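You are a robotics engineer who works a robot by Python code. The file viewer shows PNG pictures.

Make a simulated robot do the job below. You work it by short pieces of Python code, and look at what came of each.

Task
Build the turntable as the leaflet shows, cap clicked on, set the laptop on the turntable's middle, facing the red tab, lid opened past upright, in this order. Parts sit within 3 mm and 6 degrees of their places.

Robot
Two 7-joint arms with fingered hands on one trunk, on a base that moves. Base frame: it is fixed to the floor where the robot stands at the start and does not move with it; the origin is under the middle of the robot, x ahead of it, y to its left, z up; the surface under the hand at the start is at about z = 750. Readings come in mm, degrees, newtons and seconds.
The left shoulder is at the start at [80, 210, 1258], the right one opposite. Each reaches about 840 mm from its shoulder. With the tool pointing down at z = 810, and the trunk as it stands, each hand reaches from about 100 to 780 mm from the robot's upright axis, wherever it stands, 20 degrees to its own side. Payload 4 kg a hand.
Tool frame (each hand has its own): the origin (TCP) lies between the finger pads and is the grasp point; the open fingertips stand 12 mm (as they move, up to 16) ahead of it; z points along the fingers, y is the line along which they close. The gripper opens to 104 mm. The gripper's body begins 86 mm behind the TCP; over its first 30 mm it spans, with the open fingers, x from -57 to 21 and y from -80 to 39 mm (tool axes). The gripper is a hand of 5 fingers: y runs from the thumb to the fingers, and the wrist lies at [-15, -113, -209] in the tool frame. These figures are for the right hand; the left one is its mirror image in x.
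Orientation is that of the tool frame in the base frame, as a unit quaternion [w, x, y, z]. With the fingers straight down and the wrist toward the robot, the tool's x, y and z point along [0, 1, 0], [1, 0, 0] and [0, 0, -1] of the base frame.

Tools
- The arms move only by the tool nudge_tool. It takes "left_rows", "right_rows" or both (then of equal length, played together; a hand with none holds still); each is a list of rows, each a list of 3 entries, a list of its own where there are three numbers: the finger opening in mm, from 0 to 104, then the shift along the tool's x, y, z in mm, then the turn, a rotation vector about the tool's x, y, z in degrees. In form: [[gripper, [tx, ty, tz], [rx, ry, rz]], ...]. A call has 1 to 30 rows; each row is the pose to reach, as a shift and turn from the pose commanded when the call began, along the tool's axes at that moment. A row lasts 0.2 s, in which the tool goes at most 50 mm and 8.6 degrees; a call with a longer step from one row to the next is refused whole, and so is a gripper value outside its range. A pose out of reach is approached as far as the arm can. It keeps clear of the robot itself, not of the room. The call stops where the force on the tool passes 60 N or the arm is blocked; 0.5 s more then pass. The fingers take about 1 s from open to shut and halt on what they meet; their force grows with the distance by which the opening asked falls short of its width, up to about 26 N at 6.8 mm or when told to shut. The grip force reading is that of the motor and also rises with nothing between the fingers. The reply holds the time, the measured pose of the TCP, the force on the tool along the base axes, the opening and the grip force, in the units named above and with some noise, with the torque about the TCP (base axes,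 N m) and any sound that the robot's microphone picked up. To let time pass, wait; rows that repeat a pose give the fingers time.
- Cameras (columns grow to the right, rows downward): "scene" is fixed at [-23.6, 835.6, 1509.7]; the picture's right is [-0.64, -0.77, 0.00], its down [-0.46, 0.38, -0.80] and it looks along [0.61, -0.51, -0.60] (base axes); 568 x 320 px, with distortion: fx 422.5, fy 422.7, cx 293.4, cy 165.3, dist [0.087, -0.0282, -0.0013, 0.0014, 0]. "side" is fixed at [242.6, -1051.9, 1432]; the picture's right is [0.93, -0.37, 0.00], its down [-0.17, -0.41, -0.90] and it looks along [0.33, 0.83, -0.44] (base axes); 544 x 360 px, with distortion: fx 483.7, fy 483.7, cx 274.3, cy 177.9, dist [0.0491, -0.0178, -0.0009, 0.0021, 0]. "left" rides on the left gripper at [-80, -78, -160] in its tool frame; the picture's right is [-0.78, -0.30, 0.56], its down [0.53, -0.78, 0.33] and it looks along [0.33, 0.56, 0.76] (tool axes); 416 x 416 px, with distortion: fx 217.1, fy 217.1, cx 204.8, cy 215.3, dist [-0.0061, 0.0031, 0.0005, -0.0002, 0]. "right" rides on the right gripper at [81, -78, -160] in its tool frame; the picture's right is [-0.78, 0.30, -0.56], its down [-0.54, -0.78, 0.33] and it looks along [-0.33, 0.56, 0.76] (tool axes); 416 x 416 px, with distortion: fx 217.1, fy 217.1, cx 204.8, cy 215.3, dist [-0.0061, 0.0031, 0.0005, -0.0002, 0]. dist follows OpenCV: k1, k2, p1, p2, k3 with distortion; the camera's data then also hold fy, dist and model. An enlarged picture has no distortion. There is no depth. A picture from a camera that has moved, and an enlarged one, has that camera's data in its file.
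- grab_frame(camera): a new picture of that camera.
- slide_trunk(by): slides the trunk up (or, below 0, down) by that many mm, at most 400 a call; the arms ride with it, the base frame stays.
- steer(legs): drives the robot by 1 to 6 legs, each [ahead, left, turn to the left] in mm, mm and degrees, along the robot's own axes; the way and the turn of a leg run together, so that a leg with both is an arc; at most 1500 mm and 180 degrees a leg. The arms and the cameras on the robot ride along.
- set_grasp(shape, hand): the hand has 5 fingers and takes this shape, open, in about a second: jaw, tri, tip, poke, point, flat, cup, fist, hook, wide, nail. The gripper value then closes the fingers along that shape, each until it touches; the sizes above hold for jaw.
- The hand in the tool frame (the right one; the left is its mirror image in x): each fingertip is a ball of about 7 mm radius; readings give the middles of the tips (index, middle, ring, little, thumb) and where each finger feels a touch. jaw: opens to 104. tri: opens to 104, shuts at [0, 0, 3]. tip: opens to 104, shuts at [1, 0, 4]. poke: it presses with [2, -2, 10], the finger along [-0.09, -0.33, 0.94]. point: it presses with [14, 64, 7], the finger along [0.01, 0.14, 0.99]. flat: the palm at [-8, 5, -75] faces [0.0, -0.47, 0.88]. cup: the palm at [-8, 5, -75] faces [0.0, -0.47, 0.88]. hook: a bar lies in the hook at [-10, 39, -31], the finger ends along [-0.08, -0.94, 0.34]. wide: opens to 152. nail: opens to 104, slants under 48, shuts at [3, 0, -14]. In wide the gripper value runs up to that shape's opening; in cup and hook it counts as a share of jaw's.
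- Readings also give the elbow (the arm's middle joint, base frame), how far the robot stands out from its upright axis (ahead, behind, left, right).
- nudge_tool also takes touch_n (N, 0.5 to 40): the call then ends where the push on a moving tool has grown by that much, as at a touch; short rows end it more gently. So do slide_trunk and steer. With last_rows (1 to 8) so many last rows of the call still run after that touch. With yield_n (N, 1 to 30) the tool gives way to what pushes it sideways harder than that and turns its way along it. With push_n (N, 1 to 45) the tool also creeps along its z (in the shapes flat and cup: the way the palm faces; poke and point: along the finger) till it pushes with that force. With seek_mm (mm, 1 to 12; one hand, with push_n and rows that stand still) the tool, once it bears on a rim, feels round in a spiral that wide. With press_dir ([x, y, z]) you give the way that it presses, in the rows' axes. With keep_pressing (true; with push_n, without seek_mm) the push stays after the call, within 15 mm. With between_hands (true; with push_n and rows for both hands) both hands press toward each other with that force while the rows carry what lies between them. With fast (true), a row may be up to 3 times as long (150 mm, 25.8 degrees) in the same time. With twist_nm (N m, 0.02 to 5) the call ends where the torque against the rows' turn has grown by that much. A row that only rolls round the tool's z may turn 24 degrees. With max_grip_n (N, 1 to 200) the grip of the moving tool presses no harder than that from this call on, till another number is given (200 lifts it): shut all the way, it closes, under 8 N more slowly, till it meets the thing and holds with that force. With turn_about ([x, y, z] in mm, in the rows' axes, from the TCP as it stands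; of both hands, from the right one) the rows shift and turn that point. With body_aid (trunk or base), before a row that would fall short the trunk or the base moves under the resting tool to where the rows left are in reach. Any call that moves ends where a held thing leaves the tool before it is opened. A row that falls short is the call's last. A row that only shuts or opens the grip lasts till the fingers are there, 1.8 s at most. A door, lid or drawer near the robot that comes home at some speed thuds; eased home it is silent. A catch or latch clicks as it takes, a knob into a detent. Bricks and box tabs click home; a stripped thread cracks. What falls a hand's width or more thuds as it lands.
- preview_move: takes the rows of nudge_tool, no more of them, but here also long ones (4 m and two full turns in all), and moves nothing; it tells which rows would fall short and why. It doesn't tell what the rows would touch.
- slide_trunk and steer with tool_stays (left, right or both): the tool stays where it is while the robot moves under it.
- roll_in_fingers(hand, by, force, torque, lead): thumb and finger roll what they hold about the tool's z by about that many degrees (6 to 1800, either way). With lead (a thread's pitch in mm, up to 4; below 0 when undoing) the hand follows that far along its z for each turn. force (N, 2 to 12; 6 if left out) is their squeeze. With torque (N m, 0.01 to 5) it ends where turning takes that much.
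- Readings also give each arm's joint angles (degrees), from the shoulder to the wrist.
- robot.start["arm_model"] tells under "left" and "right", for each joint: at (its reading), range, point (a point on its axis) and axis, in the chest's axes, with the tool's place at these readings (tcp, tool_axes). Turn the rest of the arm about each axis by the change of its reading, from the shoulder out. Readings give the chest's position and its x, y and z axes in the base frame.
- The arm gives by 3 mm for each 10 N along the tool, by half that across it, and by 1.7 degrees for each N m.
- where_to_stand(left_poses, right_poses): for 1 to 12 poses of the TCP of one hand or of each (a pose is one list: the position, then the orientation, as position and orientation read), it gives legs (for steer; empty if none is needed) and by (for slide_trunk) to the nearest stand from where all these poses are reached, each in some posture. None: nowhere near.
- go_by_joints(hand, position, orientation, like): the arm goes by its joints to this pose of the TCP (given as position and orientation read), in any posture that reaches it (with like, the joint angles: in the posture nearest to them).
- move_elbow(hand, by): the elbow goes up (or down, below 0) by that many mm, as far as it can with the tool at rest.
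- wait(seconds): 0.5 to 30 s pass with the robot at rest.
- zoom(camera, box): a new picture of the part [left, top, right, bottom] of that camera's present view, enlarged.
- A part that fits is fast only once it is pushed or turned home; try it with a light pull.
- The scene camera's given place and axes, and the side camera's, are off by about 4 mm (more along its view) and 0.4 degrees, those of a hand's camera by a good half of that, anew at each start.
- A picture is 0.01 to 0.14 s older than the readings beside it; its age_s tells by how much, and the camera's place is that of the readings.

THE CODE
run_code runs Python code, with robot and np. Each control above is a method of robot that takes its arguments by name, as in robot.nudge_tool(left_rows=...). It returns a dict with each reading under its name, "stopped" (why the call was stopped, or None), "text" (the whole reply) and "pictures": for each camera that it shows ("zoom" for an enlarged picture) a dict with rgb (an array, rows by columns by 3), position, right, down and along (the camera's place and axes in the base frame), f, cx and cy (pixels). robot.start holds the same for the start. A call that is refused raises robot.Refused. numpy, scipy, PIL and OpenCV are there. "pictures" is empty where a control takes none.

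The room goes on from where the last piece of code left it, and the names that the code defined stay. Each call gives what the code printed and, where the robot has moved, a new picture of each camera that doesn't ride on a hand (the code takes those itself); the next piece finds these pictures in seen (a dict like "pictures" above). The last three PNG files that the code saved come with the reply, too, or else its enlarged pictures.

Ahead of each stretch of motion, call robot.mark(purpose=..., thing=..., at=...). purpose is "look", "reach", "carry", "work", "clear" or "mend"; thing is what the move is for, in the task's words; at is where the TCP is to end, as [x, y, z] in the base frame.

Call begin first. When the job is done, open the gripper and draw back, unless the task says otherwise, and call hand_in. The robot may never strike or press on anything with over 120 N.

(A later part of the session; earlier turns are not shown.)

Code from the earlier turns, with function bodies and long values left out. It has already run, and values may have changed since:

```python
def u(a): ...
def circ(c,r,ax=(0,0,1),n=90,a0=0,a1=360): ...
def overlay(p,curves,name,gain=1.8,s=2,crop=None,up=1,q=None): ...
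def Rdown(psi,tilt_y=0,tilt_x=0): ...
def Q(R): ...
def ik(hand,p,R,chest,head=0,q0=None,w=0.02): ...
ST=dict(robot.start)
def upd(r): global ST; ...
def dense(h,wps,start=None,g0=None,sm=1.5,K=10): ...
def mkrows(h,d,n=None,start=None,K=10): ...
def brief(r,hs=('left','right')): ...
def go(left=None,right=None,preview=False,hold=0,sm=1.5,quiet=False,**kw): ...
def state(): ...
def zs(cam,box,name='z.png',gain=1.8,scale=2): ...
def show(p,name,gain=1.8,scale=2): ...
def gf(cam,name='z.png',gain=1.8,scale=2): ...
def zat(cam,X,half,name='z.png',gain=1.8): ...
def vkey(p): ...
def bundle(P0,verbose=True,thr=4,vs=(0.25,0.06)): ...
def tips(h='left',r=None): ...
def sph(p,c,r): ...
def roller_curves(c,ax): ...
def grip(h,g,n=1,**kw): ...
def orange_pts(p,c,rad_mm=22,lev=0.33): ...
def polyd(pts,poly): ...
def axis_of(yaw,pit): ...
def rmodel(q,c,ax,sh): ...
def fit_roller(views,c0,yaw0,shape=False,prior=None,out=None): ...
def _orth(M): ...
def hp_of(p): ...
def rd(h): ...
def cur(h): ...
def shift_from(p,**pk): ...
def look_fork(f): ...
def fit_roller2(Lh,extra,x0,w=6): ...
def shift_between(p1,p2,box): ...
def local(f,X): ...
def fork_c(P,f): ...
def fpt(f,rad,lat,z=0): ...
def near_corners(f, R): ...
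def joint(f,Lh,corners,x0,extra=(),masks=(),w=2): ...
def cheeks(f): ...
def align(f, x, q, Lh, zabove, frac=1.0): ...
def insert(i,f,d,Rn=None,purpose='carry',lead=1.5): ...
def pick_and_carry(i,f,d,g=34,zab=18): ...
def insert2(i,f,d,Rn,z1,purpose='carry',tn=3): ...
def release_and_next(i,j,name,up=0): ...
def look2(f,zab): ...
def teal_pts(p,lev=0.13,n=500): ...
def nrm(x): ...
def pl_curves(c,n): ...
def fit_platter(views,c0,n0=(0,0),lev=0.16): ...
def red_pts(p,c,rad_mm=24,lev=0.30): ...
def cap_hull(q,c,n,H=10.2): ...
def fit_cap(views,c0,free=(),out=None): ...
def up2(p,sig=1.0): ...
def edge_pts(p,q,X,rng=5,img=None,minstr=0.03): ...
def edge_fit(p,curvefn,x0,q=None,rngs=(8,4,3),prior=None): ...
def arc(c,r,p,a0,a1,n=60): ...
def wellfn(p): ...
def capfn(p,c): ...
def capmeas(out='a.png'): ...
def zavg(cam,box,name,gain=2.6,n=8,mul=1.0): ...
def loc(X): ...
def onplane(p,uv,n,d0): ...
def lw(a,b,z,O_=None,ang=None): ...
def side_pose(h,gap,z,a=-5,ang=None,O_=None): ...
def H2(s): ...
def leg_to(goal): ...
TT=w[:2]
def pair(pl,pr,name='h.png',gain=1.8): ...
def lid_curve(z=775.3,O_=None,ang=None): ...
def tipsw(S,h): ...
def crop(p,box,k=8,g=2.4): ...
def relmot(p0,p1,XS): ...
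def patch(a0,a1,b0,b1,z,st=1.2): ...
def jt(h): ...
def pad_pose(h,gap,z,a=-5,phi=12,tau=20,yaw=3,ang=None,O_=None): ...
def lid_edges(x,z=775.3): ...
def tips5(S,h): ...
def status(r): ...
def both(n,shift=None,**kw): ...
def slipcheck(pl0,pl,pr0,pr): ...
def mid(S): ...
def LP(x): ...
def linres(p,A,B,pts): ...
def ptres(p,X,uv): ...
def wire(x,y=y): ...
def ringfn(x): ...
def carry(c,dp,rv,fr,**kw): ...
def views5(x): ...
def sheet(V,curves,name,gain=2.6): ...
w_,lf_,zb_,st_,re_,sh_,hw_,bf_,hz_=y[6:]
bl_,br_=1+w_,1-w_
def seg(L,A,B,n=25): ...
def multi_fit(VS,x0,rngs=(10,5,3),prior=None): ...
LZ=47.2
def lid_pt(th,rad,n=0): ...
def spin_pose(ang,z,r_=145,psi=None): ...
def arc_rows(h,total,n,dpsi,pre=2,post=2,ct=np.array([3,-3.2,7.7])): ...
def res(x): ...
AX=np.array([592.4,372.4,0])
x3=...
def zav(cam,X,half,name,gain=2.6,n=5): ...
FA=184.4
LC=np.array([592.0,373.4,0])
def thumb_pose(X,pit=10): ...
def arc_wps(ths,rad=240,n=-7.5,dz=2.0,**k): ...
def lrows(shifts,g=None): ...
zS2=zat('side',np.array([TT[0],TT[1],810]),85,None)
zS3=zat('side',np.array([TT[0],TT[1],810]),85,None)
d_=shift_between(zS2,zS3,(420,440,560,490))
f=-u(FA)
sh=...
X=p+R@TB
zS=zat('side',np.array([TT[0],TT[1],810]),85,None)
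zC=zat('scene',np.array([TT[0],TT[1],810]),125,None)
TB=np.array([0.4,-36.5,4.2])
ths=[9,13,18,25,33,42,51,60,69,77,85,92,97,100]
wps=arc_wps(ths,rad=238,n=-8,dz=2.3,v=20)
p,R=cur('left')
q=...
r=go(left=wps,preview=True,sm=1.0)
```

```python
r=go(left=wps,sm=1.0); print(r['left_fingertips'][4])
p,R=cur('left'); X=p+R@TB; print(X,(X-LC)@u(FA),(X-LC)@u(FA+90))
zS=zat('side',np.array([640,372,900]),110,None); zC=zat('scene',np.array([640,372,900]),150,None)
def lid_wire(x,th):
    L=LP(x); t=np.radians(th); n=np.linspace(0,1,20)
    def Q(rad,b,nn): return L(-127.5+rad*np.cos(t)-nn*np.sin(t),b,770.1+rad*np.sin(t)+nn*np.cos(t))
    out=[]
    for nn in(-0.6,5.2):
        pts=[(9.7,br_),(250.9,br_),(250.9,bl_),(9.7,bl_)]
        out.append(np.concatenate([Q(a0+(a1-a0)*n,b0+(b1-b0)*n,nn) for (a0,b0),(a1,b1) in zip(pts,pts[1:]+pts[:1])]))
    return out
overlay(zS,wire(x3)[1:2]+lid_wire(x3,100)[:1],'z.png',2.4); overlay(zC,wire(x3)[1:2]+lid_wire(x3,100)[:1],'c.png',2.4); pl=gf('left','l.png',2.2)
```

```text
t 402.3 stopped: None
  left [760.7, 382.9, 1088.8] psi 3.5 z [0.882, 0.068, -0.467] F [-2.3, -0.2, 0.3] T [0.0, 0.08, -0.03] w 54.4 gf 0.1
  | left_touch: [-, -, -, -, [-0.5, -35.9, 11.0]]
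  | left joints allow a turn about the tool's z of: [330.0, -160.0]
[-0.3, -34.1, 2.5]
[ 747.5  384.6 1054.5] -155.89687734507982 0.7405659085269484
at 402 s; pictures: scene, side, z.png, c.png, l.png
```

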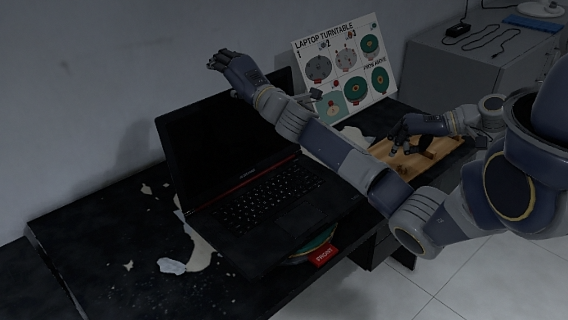

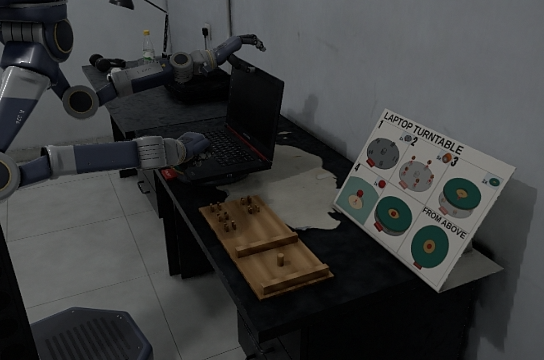

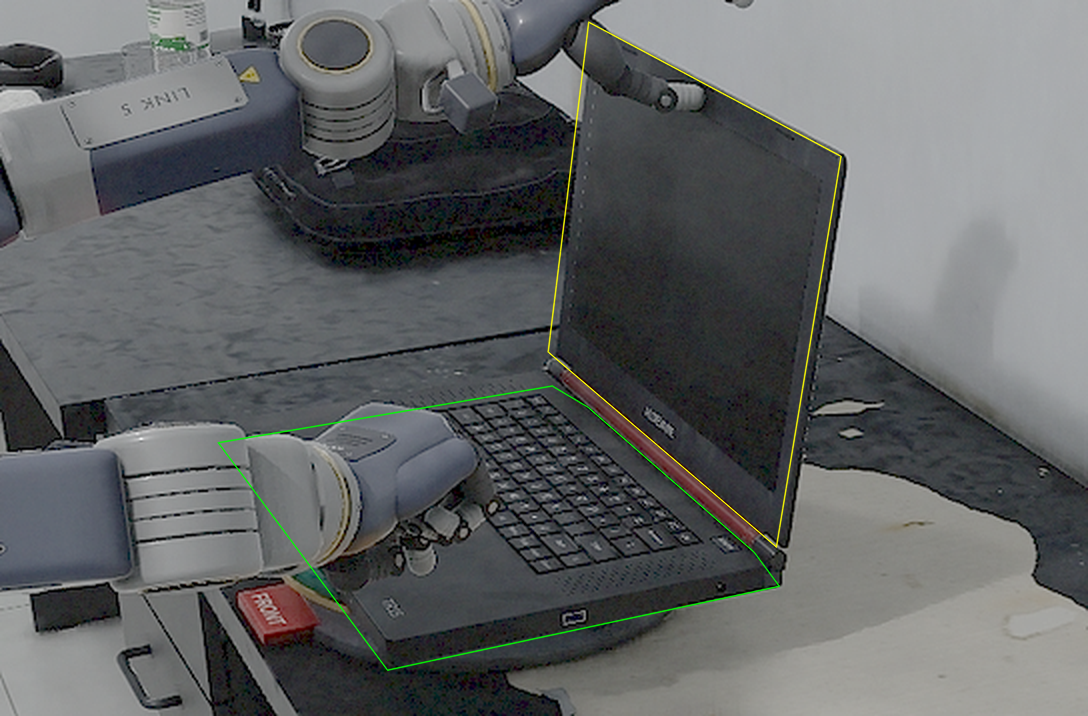

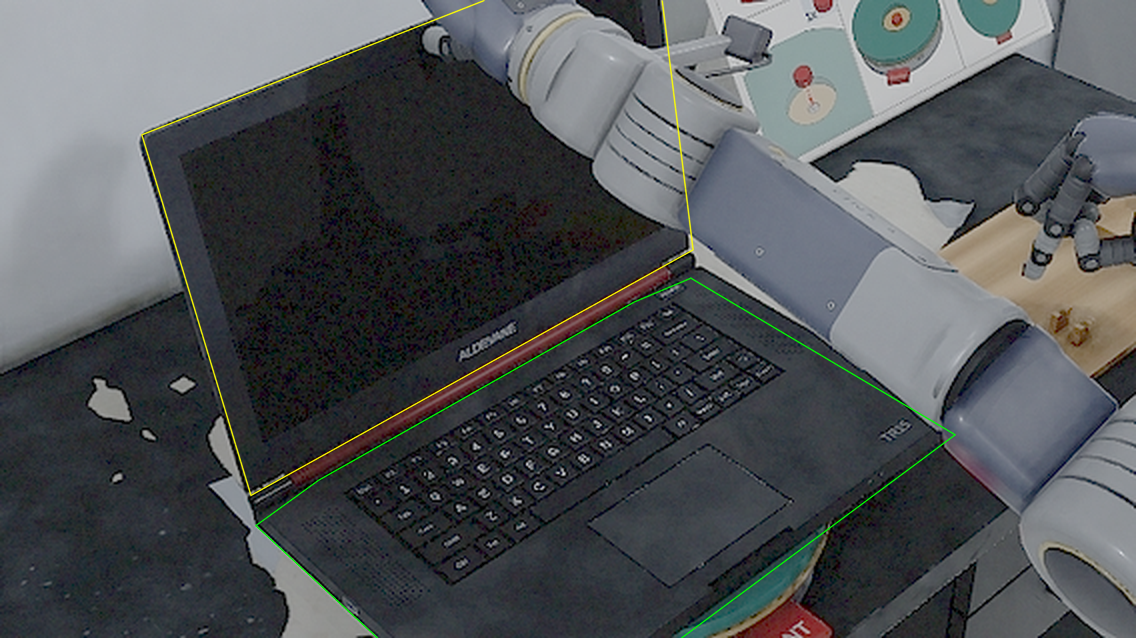

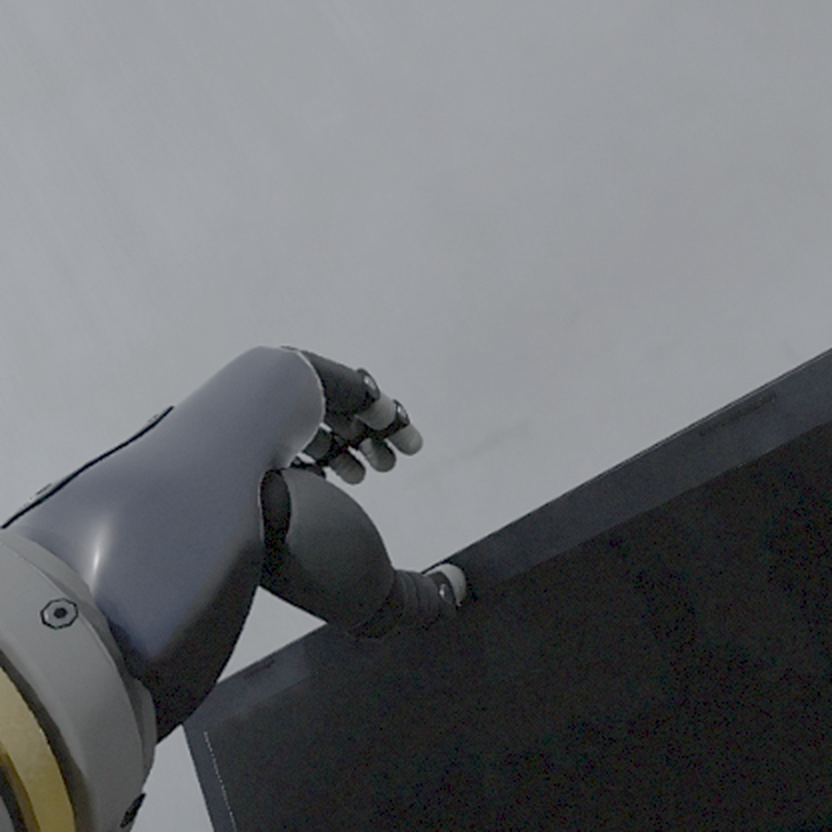

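```python
r=go(left=arc_wps([104,108,112],rad=237,n=-8,dz=2.3,v=7),sm=1.0,touch_n=3.5)
p,R=cur('left'); X=p+R@TB; print(X,(X-LC)@u(FA),(X-LC)@u(FA+90))
zS=zat('side',np.array([640,372,900]),110,None)
overlay(zS,wire(x3)[1:2]+lid_wire(x3,112)[:1],'z.png',2.4)
```

```text
t 405.7 stopped: None
  left [811.6, 389.5, 1077.4] psi 3.9 z [0.86, 0.065, -0.506] F [0.3, 0.1, 0.3] T [-0.01, -0.01, 0.01] w 55.4 gf 0.0
  | left joints allow a turn about the tool's z of: [20.0, -90.0]
[ 797.6  389.4 1042.9] -206.25347912566758 -0.1317865115187232
at 406 s; pictures: scene, side, z.png
```

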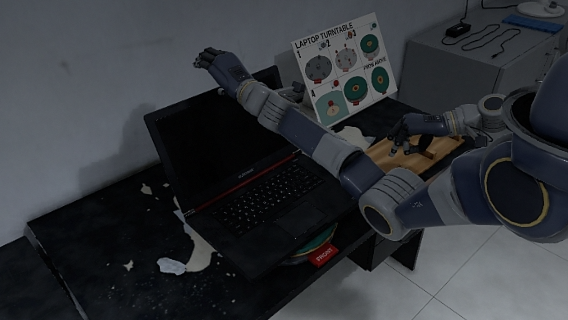

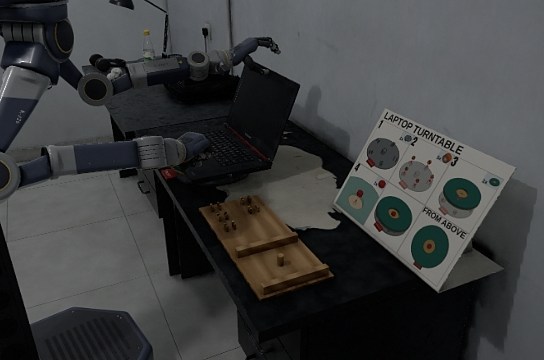

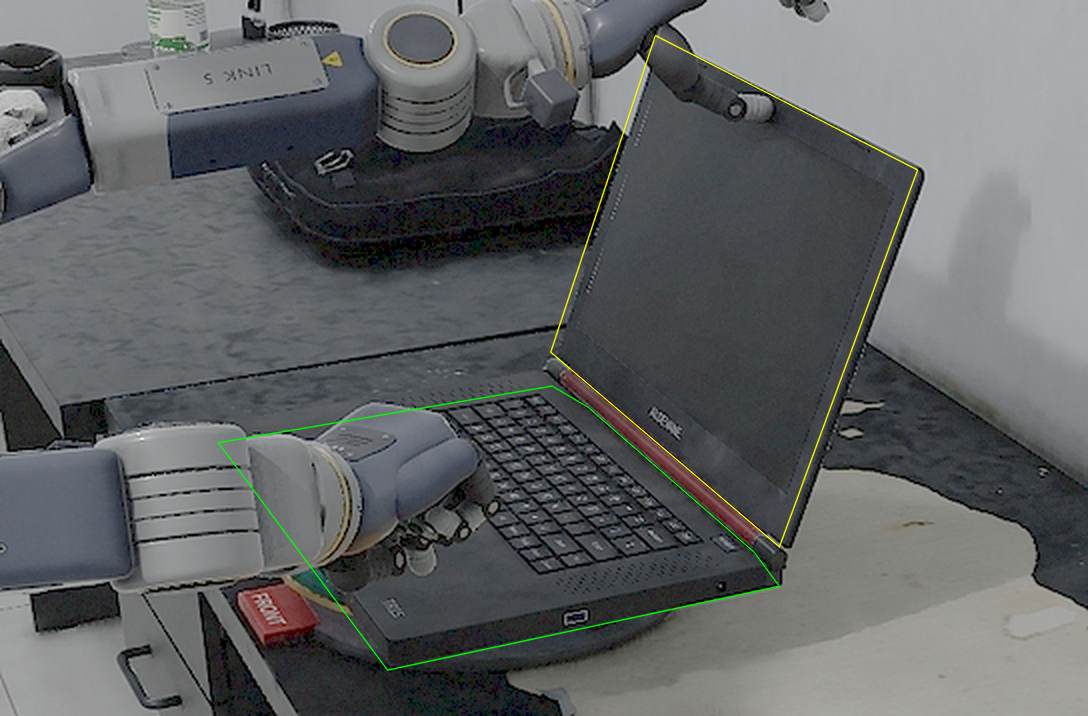

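```python
zS5=zat('side',np.array([TT[0],TT[1],810]),85,None); zC5=zat('scene',np.array([TT[0],TT[1],810]),125,None)
for nm,a_,b_,boxes in (('side',zS3,zS5,{'tab':(225,480,345,555),'baserim':(440,572,620,596),'usb':(630,495,700,535),'hinge':(900,420,945,480),'rim':(300,470,380,515)}),):
    for k,bx in boxes.items(): print(nm,k,shift_between(a_,b_,bx))
L=LP(x3)
VA=[zav('side',L(95,190,755),26,'t.png',2.6,3),zav('side',L(-100,190,755),26,'t.png',2.6,3),zav('scene',L(100,-191,755),42,'t.png',2.6,3),zav('scene',L(-100,-191,755),42,'t.png',2.6,3),zav('scene',L(120,0,755),50,'t.png',2.6,3)]
SEG3=[[((20,bl_,zb_),(110,bl_,zb_)),((bf_,100,zb_),(bf_,180,zb_))],[((-125,bl_,zb_),(-30,bl_,zb_))],[((30,br_,zb_),(110,br_,zb_)),((bf_,-180,zb_),(bf_,-110,zb_))],[((-125,br_,zb_),(-30,br_,zb_))],[((bf_,-90,zb_),(bf_,90,zb_))]]
x5=multi_fit(list(zip(VA,SEG3)),[593.5,373.6,47.3,184.5,0,0],rngs=(12,6,3),prior=lambda x:np.array([x[4],x[5],(x[2]-47.2)/2])*10)
cs=[circ(np.r_[AX[:2],799.8],138),circ(np.r_[AX[:2],787.7],138)]
sheet(VA[:2],wire(x5)[1:]+cs,'a.png'); sheet(VA[2:],wire(x5)[1:]+cs,'b.png')
```

```text
side tab ([0.10999999940395355, -0.05000000074505806], 0.99)
side baserim ([-0.5, -0.8799999952316284], 1.0)
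side usb ([1.5499999523162842, 0.4399999976158142], 0.7)
side hinge ([0.47999998927116394, 1.6399999856948853], 0.88)
side rim ([0.44999998807907104, -0.6000000238418579], 0.95)
[595.53, 372.92, 46.64, 184.32, 0.13, 0.27] seg medians [0.0, 0.0, -0.0, 0.0, 0.1, -0.0, -0.2]
at 406 s; pictures: a.png, b.png
```

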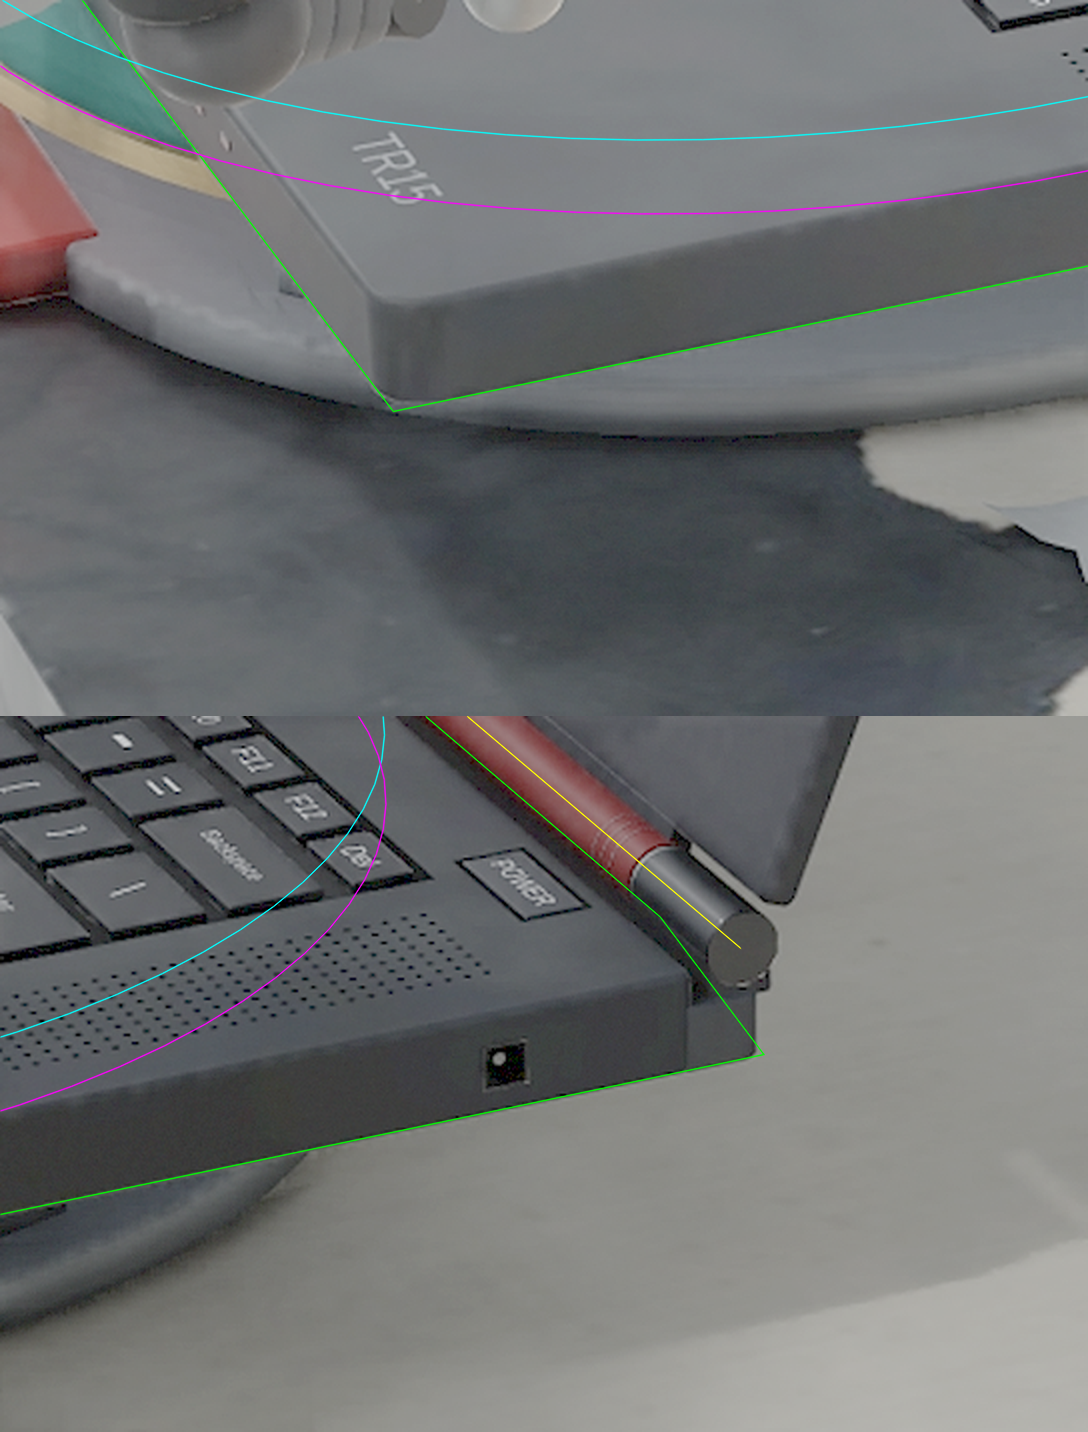

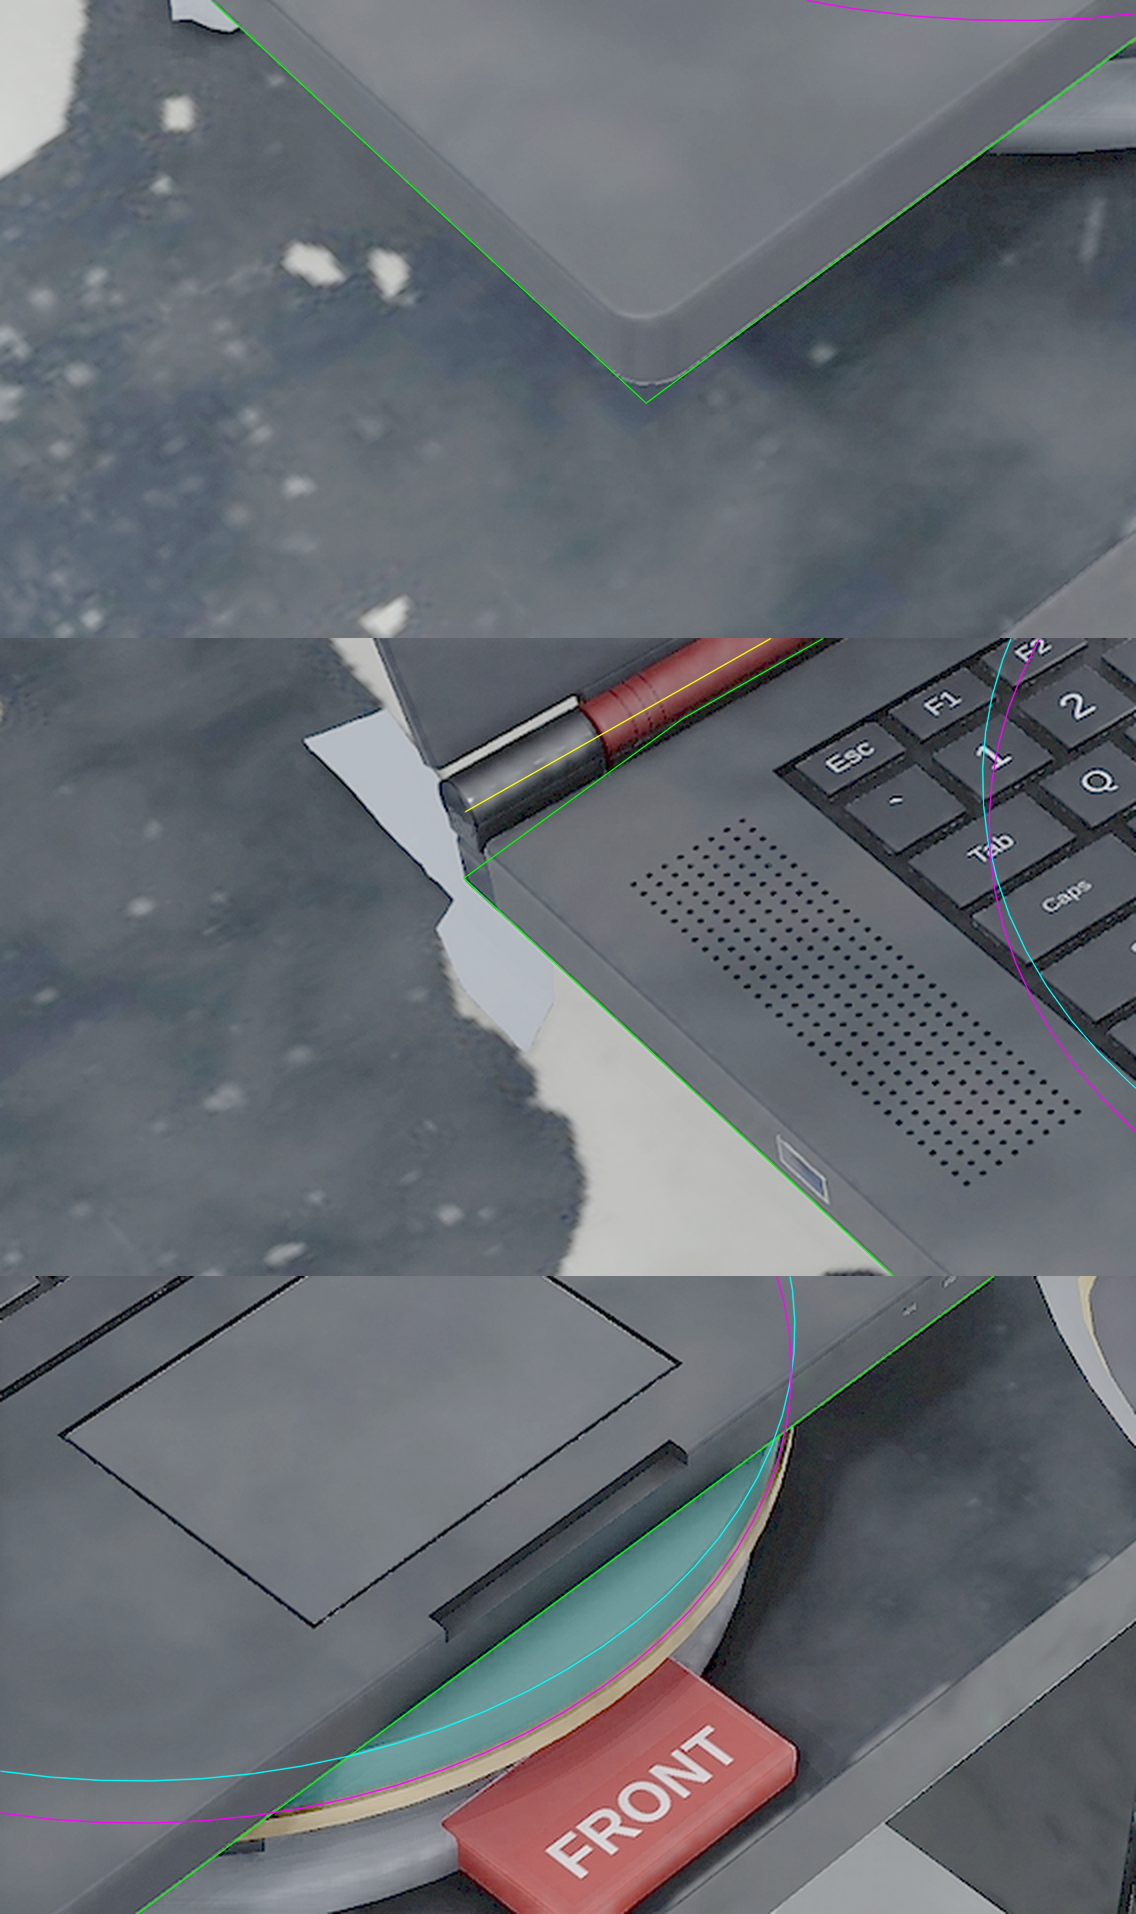

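```python
zq=zav('scene',LP(x5)(125,1,748),40,'d.png',2.6,8)
a_=np.radians(np.linspace(184.3-24,184.3+24,40))
def rimfn(x): 
    return [np.c_[x[0]+138*np.cos(a_),x[1]+138*np.sin(a_),np.full(40,799.8+x[2])],np.c_[x[0]+138*np.cos(a_),x[1]+138*np.sin(a_),np.full(40,787.7+x[2])]]
for z_ in(0,):
    xr,inl=edge_fit(zq,rimfn,[592.4,372.4,0],prior=lambda x:np.array([x[2]*3])); print(xr,inl)
def frfn(x): 
    b=np.linspace(-50,50,40)[:,None]; return [np.r_[xr[:2],799.8+xr[2]]+u(x[1])*x[0]+u(x[1]+90)*b]
xf,inl=edge_fit(zq,frfn,[123,184.3]); print(xf,inl)
overlay(zq,rimfn(xr)+frfn(xf),'c.png',2.6)
```

```text
[593.1 372.6  -0.1] 0.9625
[123.7 184.4] 1.0
at 406 s; pictures: d.png, c.png
```

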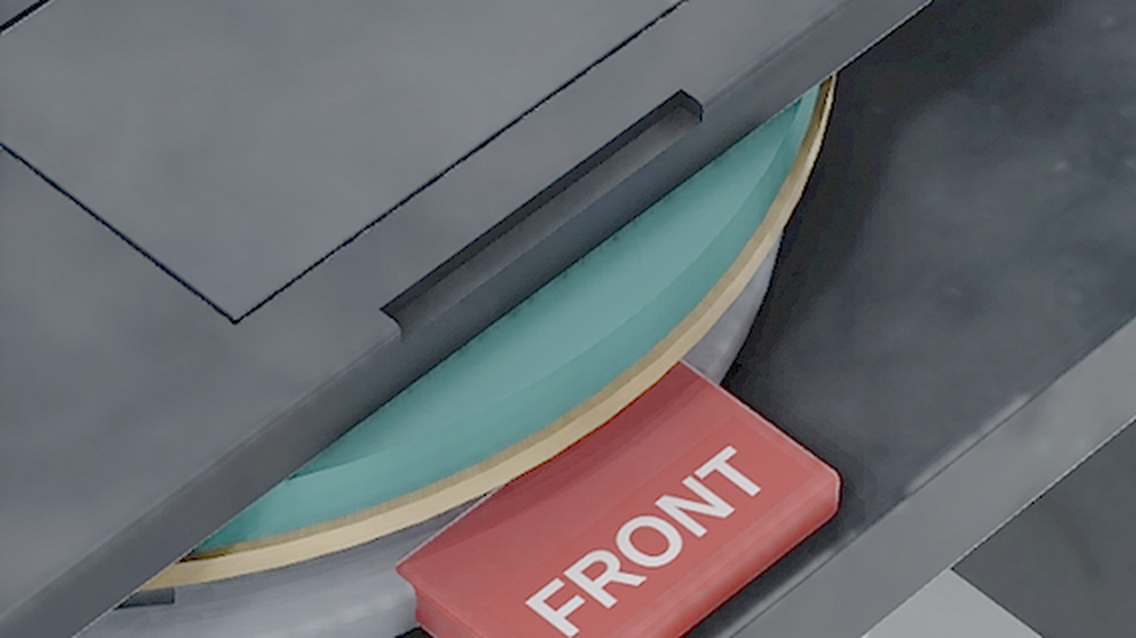

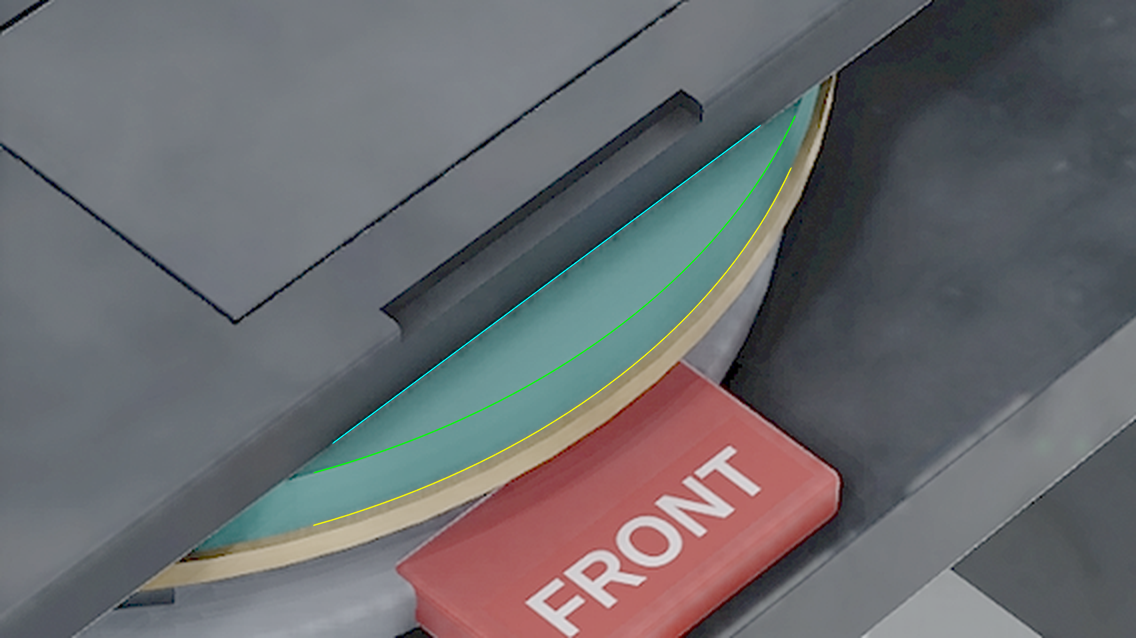

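```python
p,R=cur('left'); pr_,Rr_=cur('right')
WL=[dict(p=p+u(FA)*50+[0,0,15],v=22),dict(p=np.array([500,520,1090.]),g=104,v=42)]
WR=[dict(p=np.array([420,10,930.]),R=Rdown(30,0,-33),v=14)]
r=go(left=WL,right=WR,preview=True)
if 'every row is in reach' in r['text']:
    robot.mark(purpose='clear',thing='laptop',at=[500,520,1090])
    r=go(left=WL,right=WR)
    r=upd(robot.set_grasp(shape='jaw',hand='right')); brief(r)
zS6=zat('side',np.array([640,372,900]),110,'z.png',2.2); zC6=zat('scene',np.array([640,372,880]),160,'c.png',2.2)
zU=zav('side',np.array([592,330,775]),55,'b.png',3.0,4)
```

```text
11 rows
every row is in reach
left fingertips at the last pose, as now bent (base frame): [[521.0, 515.0, 1119.0], [520.0, 532.0, 1119.0], [516.0, 547.0, 1122.0], [505.0, 562.0, 1130.0], [484.0, 518.0, 1059.0]]
right fingertips at the last pose, as now bent (base frame): [[419.0, 14.0, 927.0], [398.0, -11.0, 967.0], [401.0, -28.0, 972.0], [403.0, -42.0, 976.0], [395.0, 4.0, 962.0]]
t 409.2 stopped: None
  left [499.8, 518.2, 1090.9] psi 4.4 z [0.858, 0.063, -0.511] F [-0.6, 1.0, -0.8] T [-0.03, 0.03, 0.02] w 95.5 gf 0.1
  right [417.9, 12.2, 930.6] psi 30.0 z [0.468, 0.273, -0.841] F [0.3, -0.3, 0.2] T [-0.01, 0.01, 0.03] w 0.1 gf 0.1
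  | left joints allow a turn about the tool's z of: [90.0, -70.0]
  | right joints allow a turn about the tool's z of: [30.0, -220.0]
t 410.5 stopped: None
  left [499.8, 518.1, 1091.0] psi 4.2 z [0.857, 0.062, -0.511] F [0.5, -0.1, 0.1] T [0.01, 0.0, -0.01] w 95.5 gf 0.1
  right [418.0, 12.2, 930.5] psi 30.2 z [0.468, 0.275, -0.84] F [-0.1, -1.0, 0.7] T [0.01, 0.03, -0.02] w 93.2 gf 0.3
at 417 s; pictures: scene, side, z.png, c.png, b.png
```

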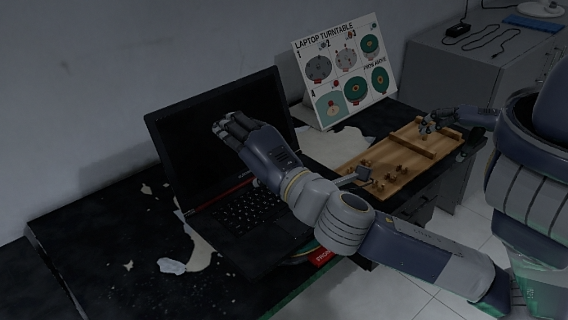

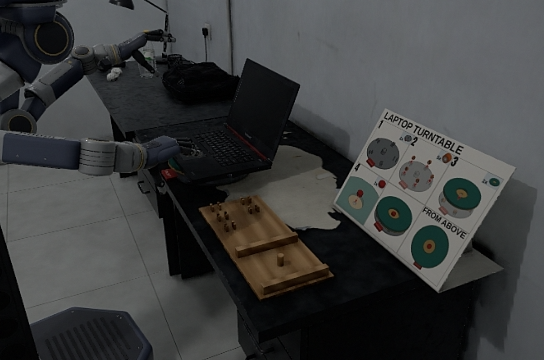

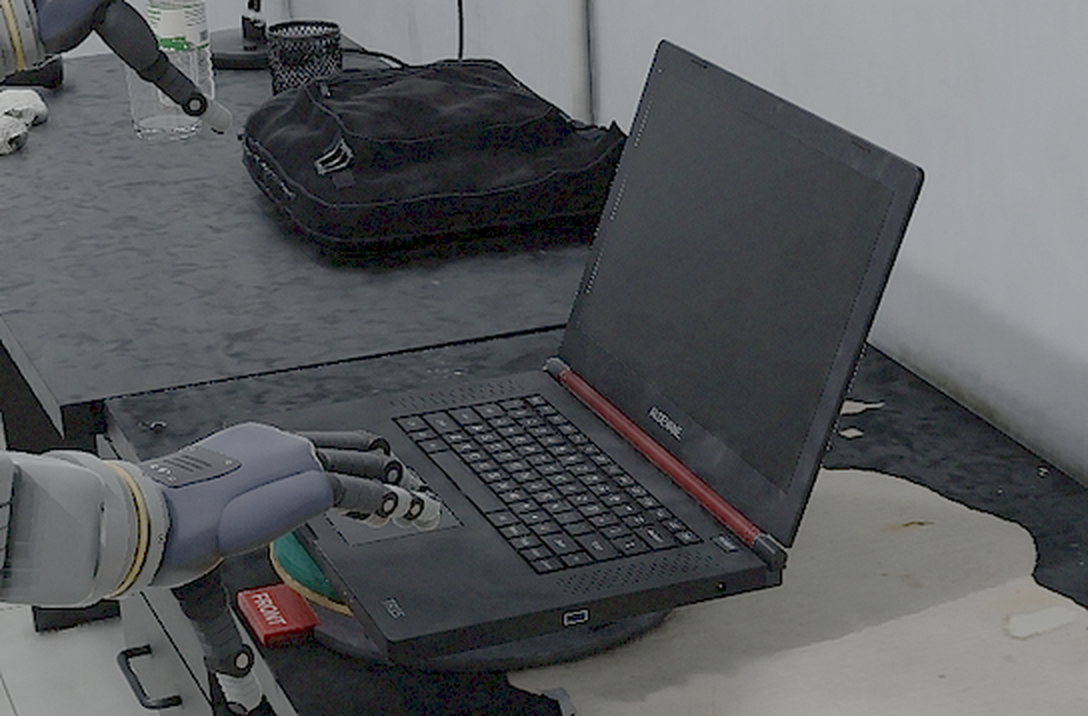

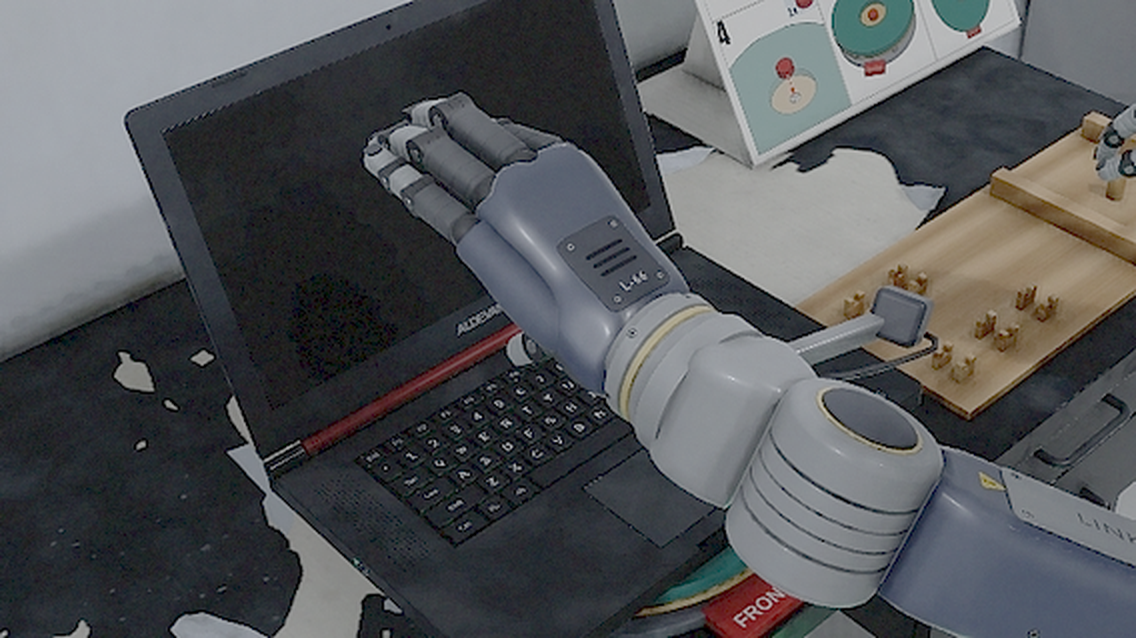

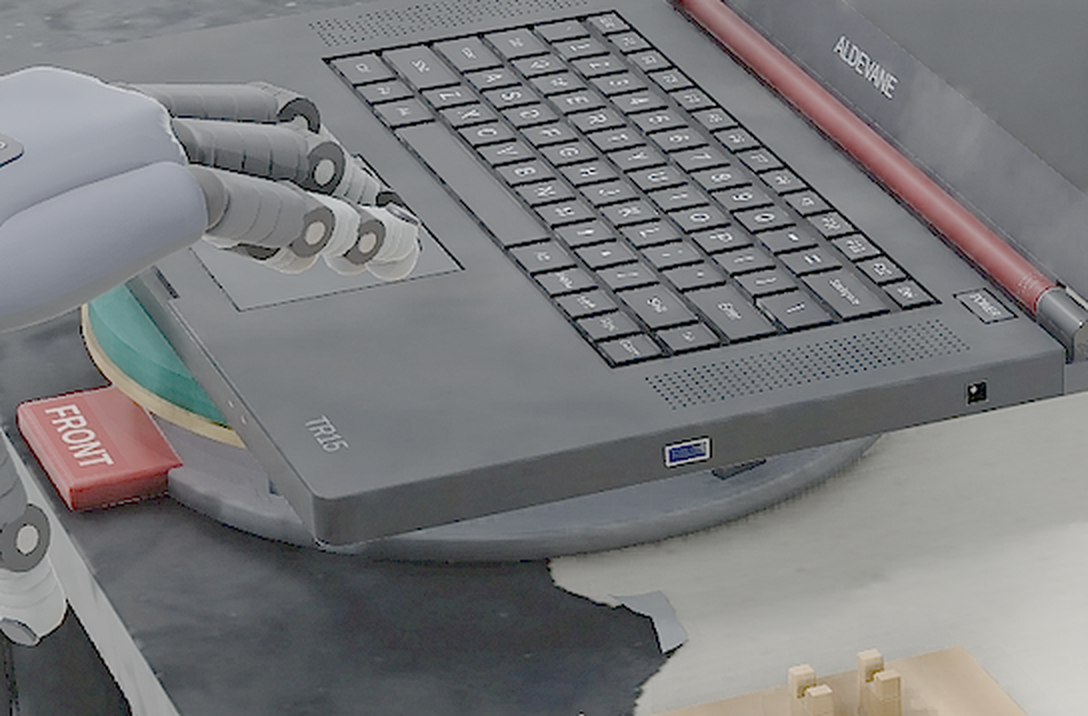

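```python
zS7=zat('side',np.array([640,372,900]),110,None)
print('lid corner since letting go',shift_between(zS,zS7,(860,130,945,260)),'since last',shift_between(zS6,zS7,(860,130,945,260)),'base',shift_between(zS,zS7,(540,595,610,640)))
overlay(zS7,wire(x5)[1:2]+lid_wire(x5,112)[:1],'z.png',2.3)
pr=gf('right','r.png',2.4)
zr=zav('right',np.array([560,300,775]),60,'b.png',3.0,4)
```

```text
lid corner since letting go ([0.03999999910593033, 0.029999999329447746], 1.0) since last ([0.009999999776482582, 0.009999999776482582], 1.0) base ([0.009999999776482582, -0.07999999821186066], 0.99)
at 428 s; pictures: z.png, r.png, b.png
```

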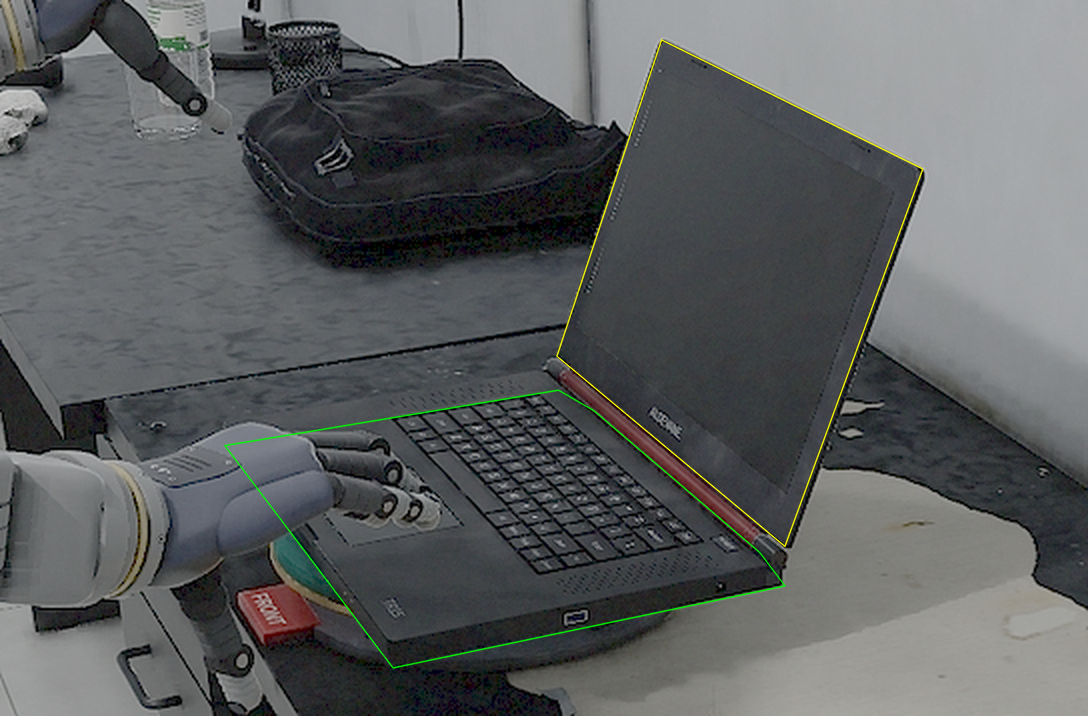

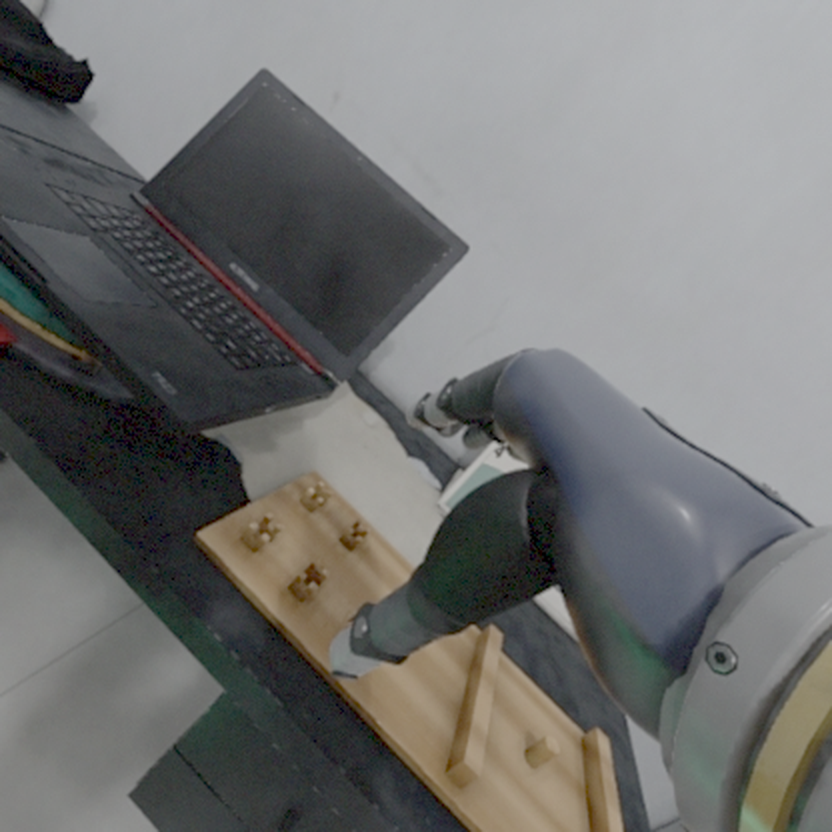

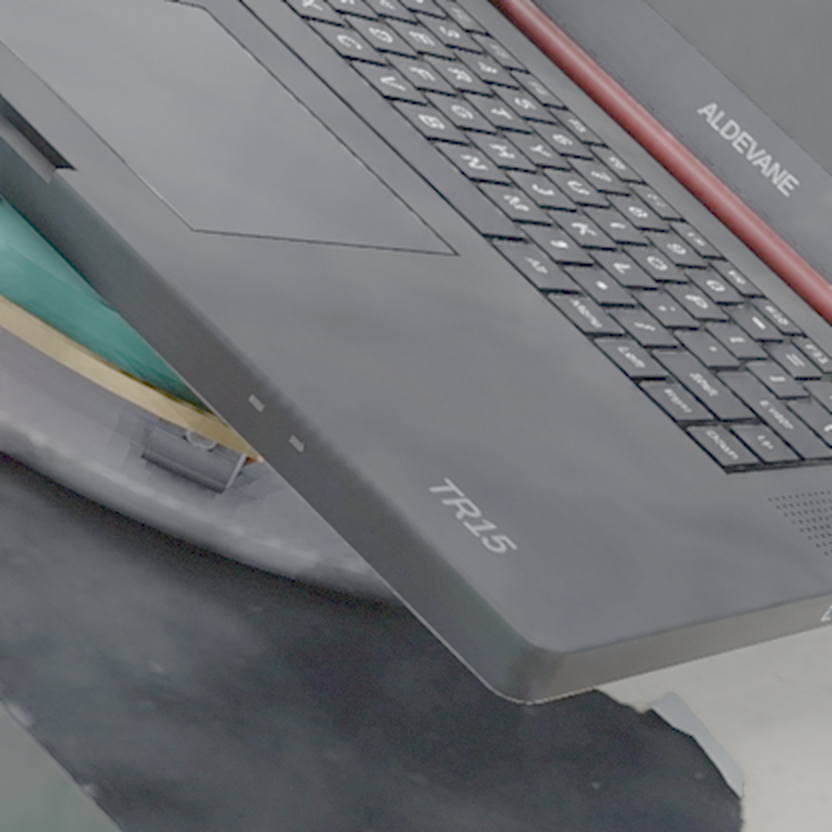

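Request:
hand_in()

```text
Handed in.
```

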